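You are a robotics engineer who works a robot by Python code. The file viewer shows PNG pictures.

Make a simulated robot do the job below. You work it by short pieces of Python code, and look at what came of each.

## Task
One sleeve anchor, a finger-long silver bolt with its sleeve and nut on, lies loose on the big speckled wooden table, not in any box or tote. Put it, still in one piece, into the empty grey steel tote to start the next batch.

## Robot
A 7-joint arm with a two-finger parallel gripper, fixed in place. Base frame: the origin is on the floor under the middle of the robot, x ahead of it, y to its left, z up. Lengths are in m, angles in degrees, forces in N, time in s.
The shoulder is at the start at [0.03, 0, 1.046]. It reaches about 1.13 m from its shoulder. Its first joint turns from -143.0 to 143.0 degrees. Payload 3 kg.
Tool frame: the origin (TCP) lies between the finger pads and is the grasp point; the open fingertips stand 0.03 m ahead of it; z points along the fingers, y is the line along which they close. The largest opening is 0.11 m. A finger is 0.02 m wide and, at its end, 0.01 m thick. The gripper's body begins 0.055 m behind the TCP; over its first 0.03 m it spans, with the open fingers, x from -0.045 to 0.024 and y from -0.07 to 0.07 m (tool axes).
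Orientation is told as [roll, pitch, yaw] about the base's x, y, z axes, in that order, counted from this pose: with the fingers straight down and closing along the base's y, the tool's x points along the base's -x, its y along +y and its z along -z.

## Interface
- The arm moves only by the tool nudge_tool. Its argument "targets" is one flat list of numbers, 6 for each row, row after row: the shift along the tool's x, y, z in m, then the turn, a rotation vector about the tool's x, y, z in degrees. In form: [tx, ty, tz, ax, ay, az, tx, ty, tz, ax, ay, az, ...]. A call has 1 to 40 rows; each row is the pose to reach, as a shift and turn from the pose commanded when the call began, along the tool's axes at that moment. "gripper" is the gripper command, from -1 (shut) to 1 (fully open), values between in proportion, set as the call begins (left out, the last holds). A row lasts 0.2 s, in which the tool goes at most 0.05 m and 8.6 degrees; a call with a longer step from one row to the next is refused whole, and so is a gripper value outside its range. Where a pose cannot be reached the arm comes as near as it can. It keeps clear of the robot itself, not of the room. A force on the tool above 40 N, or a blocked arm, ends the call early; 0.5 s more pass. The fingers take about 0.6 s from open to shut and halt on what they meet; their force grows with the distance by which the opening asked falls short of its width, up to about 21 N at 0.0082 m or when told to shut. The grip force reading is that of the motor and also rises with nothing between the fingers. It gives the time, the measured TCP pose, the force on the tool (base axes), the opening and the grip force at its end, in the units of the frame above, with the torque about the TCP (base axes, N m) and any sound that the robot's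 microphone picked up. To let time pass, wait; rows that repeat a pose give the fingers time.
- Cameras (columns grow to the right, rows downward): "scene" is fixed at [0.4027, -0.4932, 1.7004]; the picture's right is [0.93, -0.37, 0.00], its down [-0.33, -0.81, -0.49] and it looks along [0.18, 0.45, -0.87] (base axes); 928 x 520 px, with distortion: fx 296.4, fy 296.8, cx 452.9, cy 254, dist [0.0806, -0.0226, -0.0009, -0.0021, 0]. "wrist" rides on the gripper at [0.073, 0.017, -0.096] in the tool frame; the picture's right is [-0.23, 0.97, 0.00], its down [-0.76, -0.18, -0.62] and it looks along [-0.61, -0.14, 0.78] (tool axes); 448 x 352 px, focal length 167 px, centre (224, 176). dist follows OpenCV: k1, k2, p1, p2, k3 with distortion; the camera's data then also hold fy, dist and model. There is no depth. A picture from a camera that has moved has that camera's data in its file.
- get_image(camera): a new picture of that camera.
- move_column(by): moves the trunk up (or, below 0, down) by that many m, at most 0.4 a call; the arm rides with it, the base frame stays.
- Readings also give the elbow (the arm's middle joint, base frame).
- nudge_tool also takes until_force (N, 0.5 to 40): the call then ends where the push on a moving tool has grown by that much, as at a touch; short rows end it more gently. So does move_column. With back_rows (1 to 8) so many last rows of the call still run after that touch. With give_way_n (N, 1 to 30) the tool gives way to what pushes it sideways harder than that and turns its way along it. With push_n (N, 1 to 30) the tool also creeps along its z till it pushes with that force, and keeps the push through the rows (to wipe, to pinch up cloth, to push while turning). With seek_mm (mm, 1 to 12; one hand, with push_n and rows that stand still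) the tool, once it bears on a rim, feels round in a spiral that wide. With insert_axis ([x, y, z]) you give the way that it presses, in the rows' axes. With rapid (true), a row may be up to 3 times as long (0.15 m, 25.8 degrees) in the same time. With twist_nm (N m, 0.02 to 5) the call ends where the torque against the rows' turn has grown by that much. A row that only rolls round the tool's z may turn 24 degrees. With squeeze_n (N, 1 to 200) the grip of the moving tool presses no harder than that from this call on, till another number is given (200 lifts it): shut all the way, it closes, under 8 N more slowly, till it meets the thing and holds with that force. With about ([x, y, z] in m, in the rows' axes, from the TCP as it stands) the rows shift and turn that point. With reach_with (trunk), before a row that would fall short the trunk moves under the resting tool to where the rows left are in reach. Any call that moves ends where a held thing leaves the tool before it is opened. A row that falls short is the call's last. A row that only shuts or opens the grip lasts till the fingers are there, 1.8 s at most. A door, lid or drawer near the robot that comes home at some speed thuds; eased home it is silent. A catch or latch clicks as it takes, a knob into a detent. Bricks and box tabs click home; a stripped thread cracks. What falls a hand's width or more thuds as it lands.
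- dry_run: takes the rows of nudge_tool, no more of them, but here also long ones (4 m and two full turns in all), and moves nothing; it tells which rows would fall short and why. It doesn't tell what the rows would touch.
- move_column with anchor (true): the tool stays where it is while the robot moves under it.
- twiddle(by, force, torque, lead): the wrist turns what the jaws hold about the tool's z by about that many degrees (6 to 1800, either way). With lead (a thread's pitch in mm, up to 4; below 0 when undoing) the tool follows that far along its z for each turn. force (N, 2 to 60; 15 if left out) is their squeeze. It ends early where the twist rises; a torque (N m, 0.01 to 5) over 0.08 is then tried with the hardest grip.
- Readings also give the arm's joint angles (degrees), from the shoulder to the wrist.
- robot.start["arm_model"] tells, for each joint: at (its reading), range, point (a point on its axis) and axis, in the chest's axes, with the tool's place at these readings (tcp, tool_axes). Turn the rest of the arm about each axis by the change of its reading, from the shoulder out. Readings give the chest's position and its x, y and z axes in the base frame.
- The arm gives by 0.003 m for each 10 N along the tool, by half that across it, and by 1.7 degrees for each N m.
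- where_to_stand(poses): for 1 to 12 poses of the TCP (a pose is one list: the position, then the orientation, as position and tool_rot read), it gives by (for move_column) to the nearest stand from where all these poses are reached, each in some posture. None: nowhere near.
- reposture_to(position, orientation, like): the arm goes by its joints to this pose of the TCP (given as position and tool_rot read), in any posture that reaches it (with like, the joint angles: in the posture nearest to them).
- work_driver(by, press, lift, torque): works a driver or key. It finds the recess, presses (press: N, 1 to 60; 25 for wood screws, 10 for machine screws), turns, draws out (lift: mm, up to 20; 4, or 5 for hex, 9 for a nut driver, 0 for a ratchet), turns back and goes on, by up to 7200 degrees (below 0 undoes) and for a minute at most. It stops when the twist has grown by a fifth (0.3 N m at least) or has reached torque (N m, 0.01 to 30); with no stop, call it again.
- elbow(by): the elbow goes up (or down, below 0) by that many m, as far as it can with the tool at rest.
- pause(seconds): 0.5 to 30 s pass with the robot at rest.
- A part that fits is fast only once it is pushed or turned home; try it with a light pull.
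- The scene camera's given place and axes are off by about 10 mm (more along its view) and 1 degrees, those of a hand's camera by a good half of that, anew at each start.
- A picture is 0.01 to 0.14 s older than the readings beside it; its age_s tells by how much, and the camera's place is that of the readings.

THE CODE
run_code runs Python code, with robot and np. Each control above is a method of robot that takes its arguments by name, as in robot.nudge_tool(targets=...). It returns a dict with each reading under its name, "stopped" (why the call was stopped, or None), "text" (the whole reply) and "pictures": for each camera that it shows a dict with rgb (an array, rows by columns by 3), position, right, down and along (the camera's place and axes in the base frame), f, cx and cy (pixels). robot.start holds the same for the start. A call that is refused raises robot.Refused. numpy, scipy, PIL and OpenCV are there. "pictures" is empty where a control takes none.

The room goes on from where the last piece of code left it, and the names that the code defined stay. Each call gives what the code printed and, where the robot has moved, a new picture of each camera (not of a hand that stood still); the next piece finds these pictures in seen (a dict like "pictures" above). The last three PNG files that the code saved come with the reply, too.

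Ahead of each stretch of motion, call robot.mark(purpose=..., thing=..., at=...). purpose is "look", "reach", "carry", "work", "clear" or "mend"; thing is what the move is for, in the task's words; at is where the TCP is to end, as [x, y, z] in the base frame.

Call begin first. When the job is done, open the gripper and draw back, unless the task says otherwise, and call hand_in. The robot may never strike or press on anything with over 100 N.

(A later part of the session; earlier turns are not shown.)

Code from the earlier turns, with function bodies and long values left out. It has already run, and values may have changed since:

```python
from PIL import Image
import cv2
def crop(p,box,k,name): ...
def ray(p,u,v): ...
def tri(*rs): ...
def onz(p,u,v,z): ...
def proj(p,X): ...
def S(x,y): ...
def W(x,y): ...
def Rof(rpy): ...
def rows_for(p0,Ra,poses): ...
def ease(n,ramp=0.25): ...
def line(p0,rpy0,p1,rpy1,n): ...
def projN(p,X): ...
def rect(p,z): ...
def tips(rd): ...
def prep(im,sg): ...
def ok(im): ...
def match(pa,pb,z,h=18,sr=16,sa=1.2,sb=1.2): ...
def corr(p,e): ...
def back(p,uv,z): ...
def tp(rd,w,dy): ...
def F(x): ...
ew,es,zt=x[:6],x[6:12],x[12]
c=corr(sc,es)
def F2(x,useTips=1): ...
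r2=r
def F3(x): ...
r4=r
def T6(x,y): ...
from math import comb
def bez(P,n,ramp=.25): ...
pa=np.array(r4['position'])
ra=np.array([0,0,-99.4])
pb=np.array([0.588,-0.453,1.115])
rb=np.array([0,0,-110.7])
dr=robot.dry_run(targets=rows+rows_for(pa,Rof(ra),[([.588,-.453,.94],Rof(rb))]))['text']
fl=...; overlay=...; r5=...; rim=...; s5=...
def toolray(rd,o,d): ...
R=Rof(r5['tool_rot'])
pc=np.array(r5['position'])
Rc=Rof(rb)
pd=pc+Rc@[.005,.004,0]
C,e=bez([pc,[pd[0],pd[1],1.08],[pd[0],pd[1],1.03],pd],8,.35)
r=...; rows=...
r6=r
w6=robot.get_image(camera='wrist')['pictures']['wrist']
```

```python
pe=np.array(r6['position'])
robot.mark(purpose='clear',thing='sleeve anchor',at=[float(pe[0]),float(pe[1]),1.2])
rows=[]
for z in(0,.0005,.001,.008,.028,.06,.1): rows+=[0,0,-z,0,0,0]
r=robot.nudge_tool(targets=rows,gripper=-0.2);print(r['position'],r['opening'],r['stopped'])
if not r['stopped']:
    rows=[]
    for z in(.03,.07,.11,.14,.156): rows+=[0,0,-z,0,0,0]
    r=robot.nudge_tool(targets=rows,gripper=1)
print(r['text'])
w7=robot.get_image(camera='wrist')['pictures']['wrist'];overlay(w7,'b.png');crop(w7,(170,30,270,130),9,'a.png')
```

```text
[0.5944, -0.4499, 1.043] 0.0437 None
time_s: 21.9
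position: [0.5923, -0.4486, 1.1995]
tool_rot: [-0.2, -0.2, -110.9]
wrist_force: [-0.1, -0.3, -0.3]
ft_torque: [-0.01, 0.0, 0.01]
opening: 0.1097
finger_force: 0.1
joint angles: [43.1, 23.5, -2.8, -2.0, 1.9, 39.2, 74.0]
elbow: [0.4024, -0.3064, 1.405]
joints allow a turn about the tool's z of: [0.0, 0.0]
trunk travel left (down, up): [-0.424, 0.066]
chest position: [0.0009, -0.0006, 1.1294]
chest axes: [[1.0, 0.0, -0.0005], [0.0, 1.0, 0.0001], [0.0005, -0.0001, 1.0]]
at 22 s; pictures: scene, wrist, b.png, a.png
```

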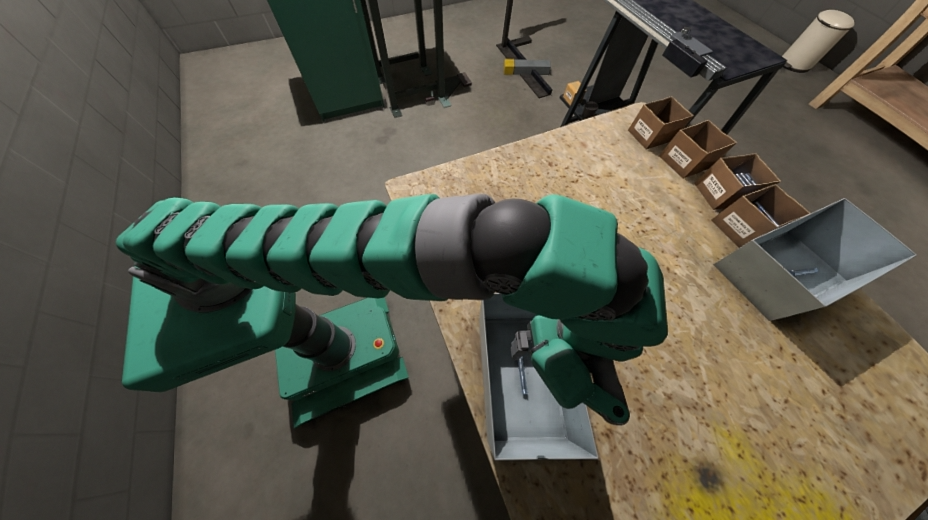

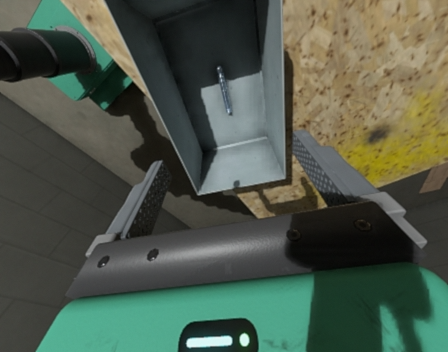

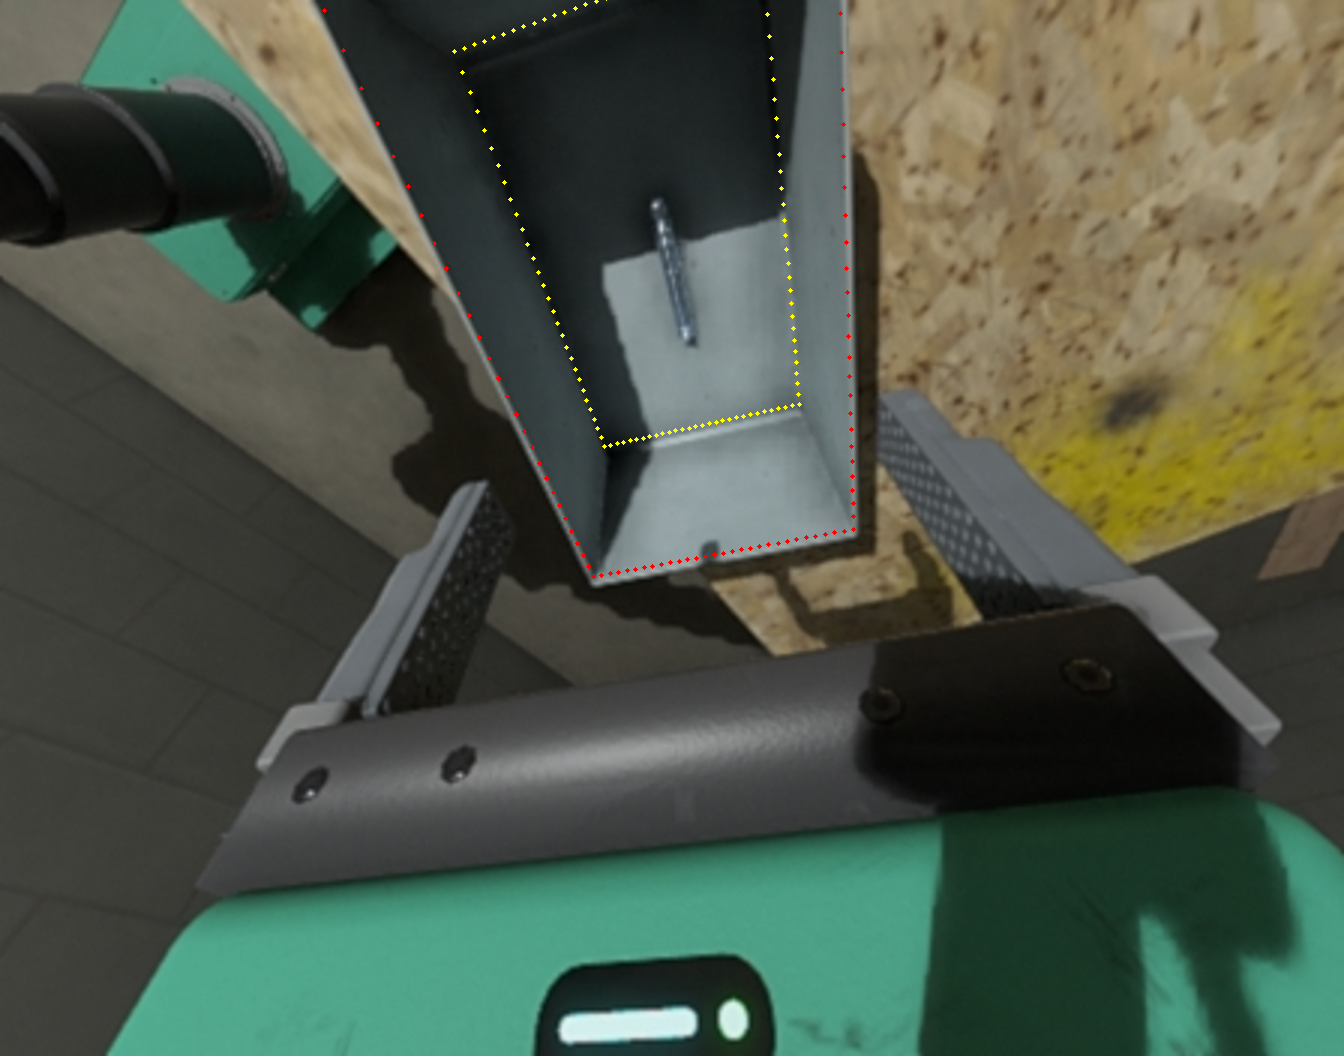

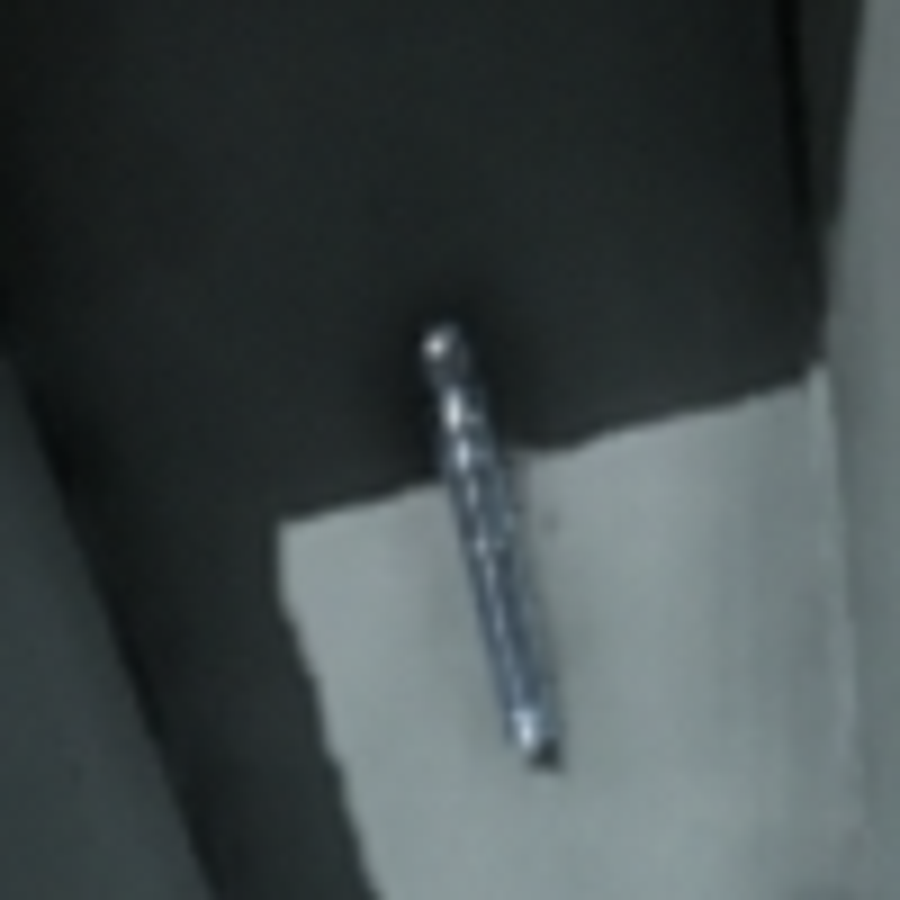

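Request:
hand_in()

```text
Handed in.
```

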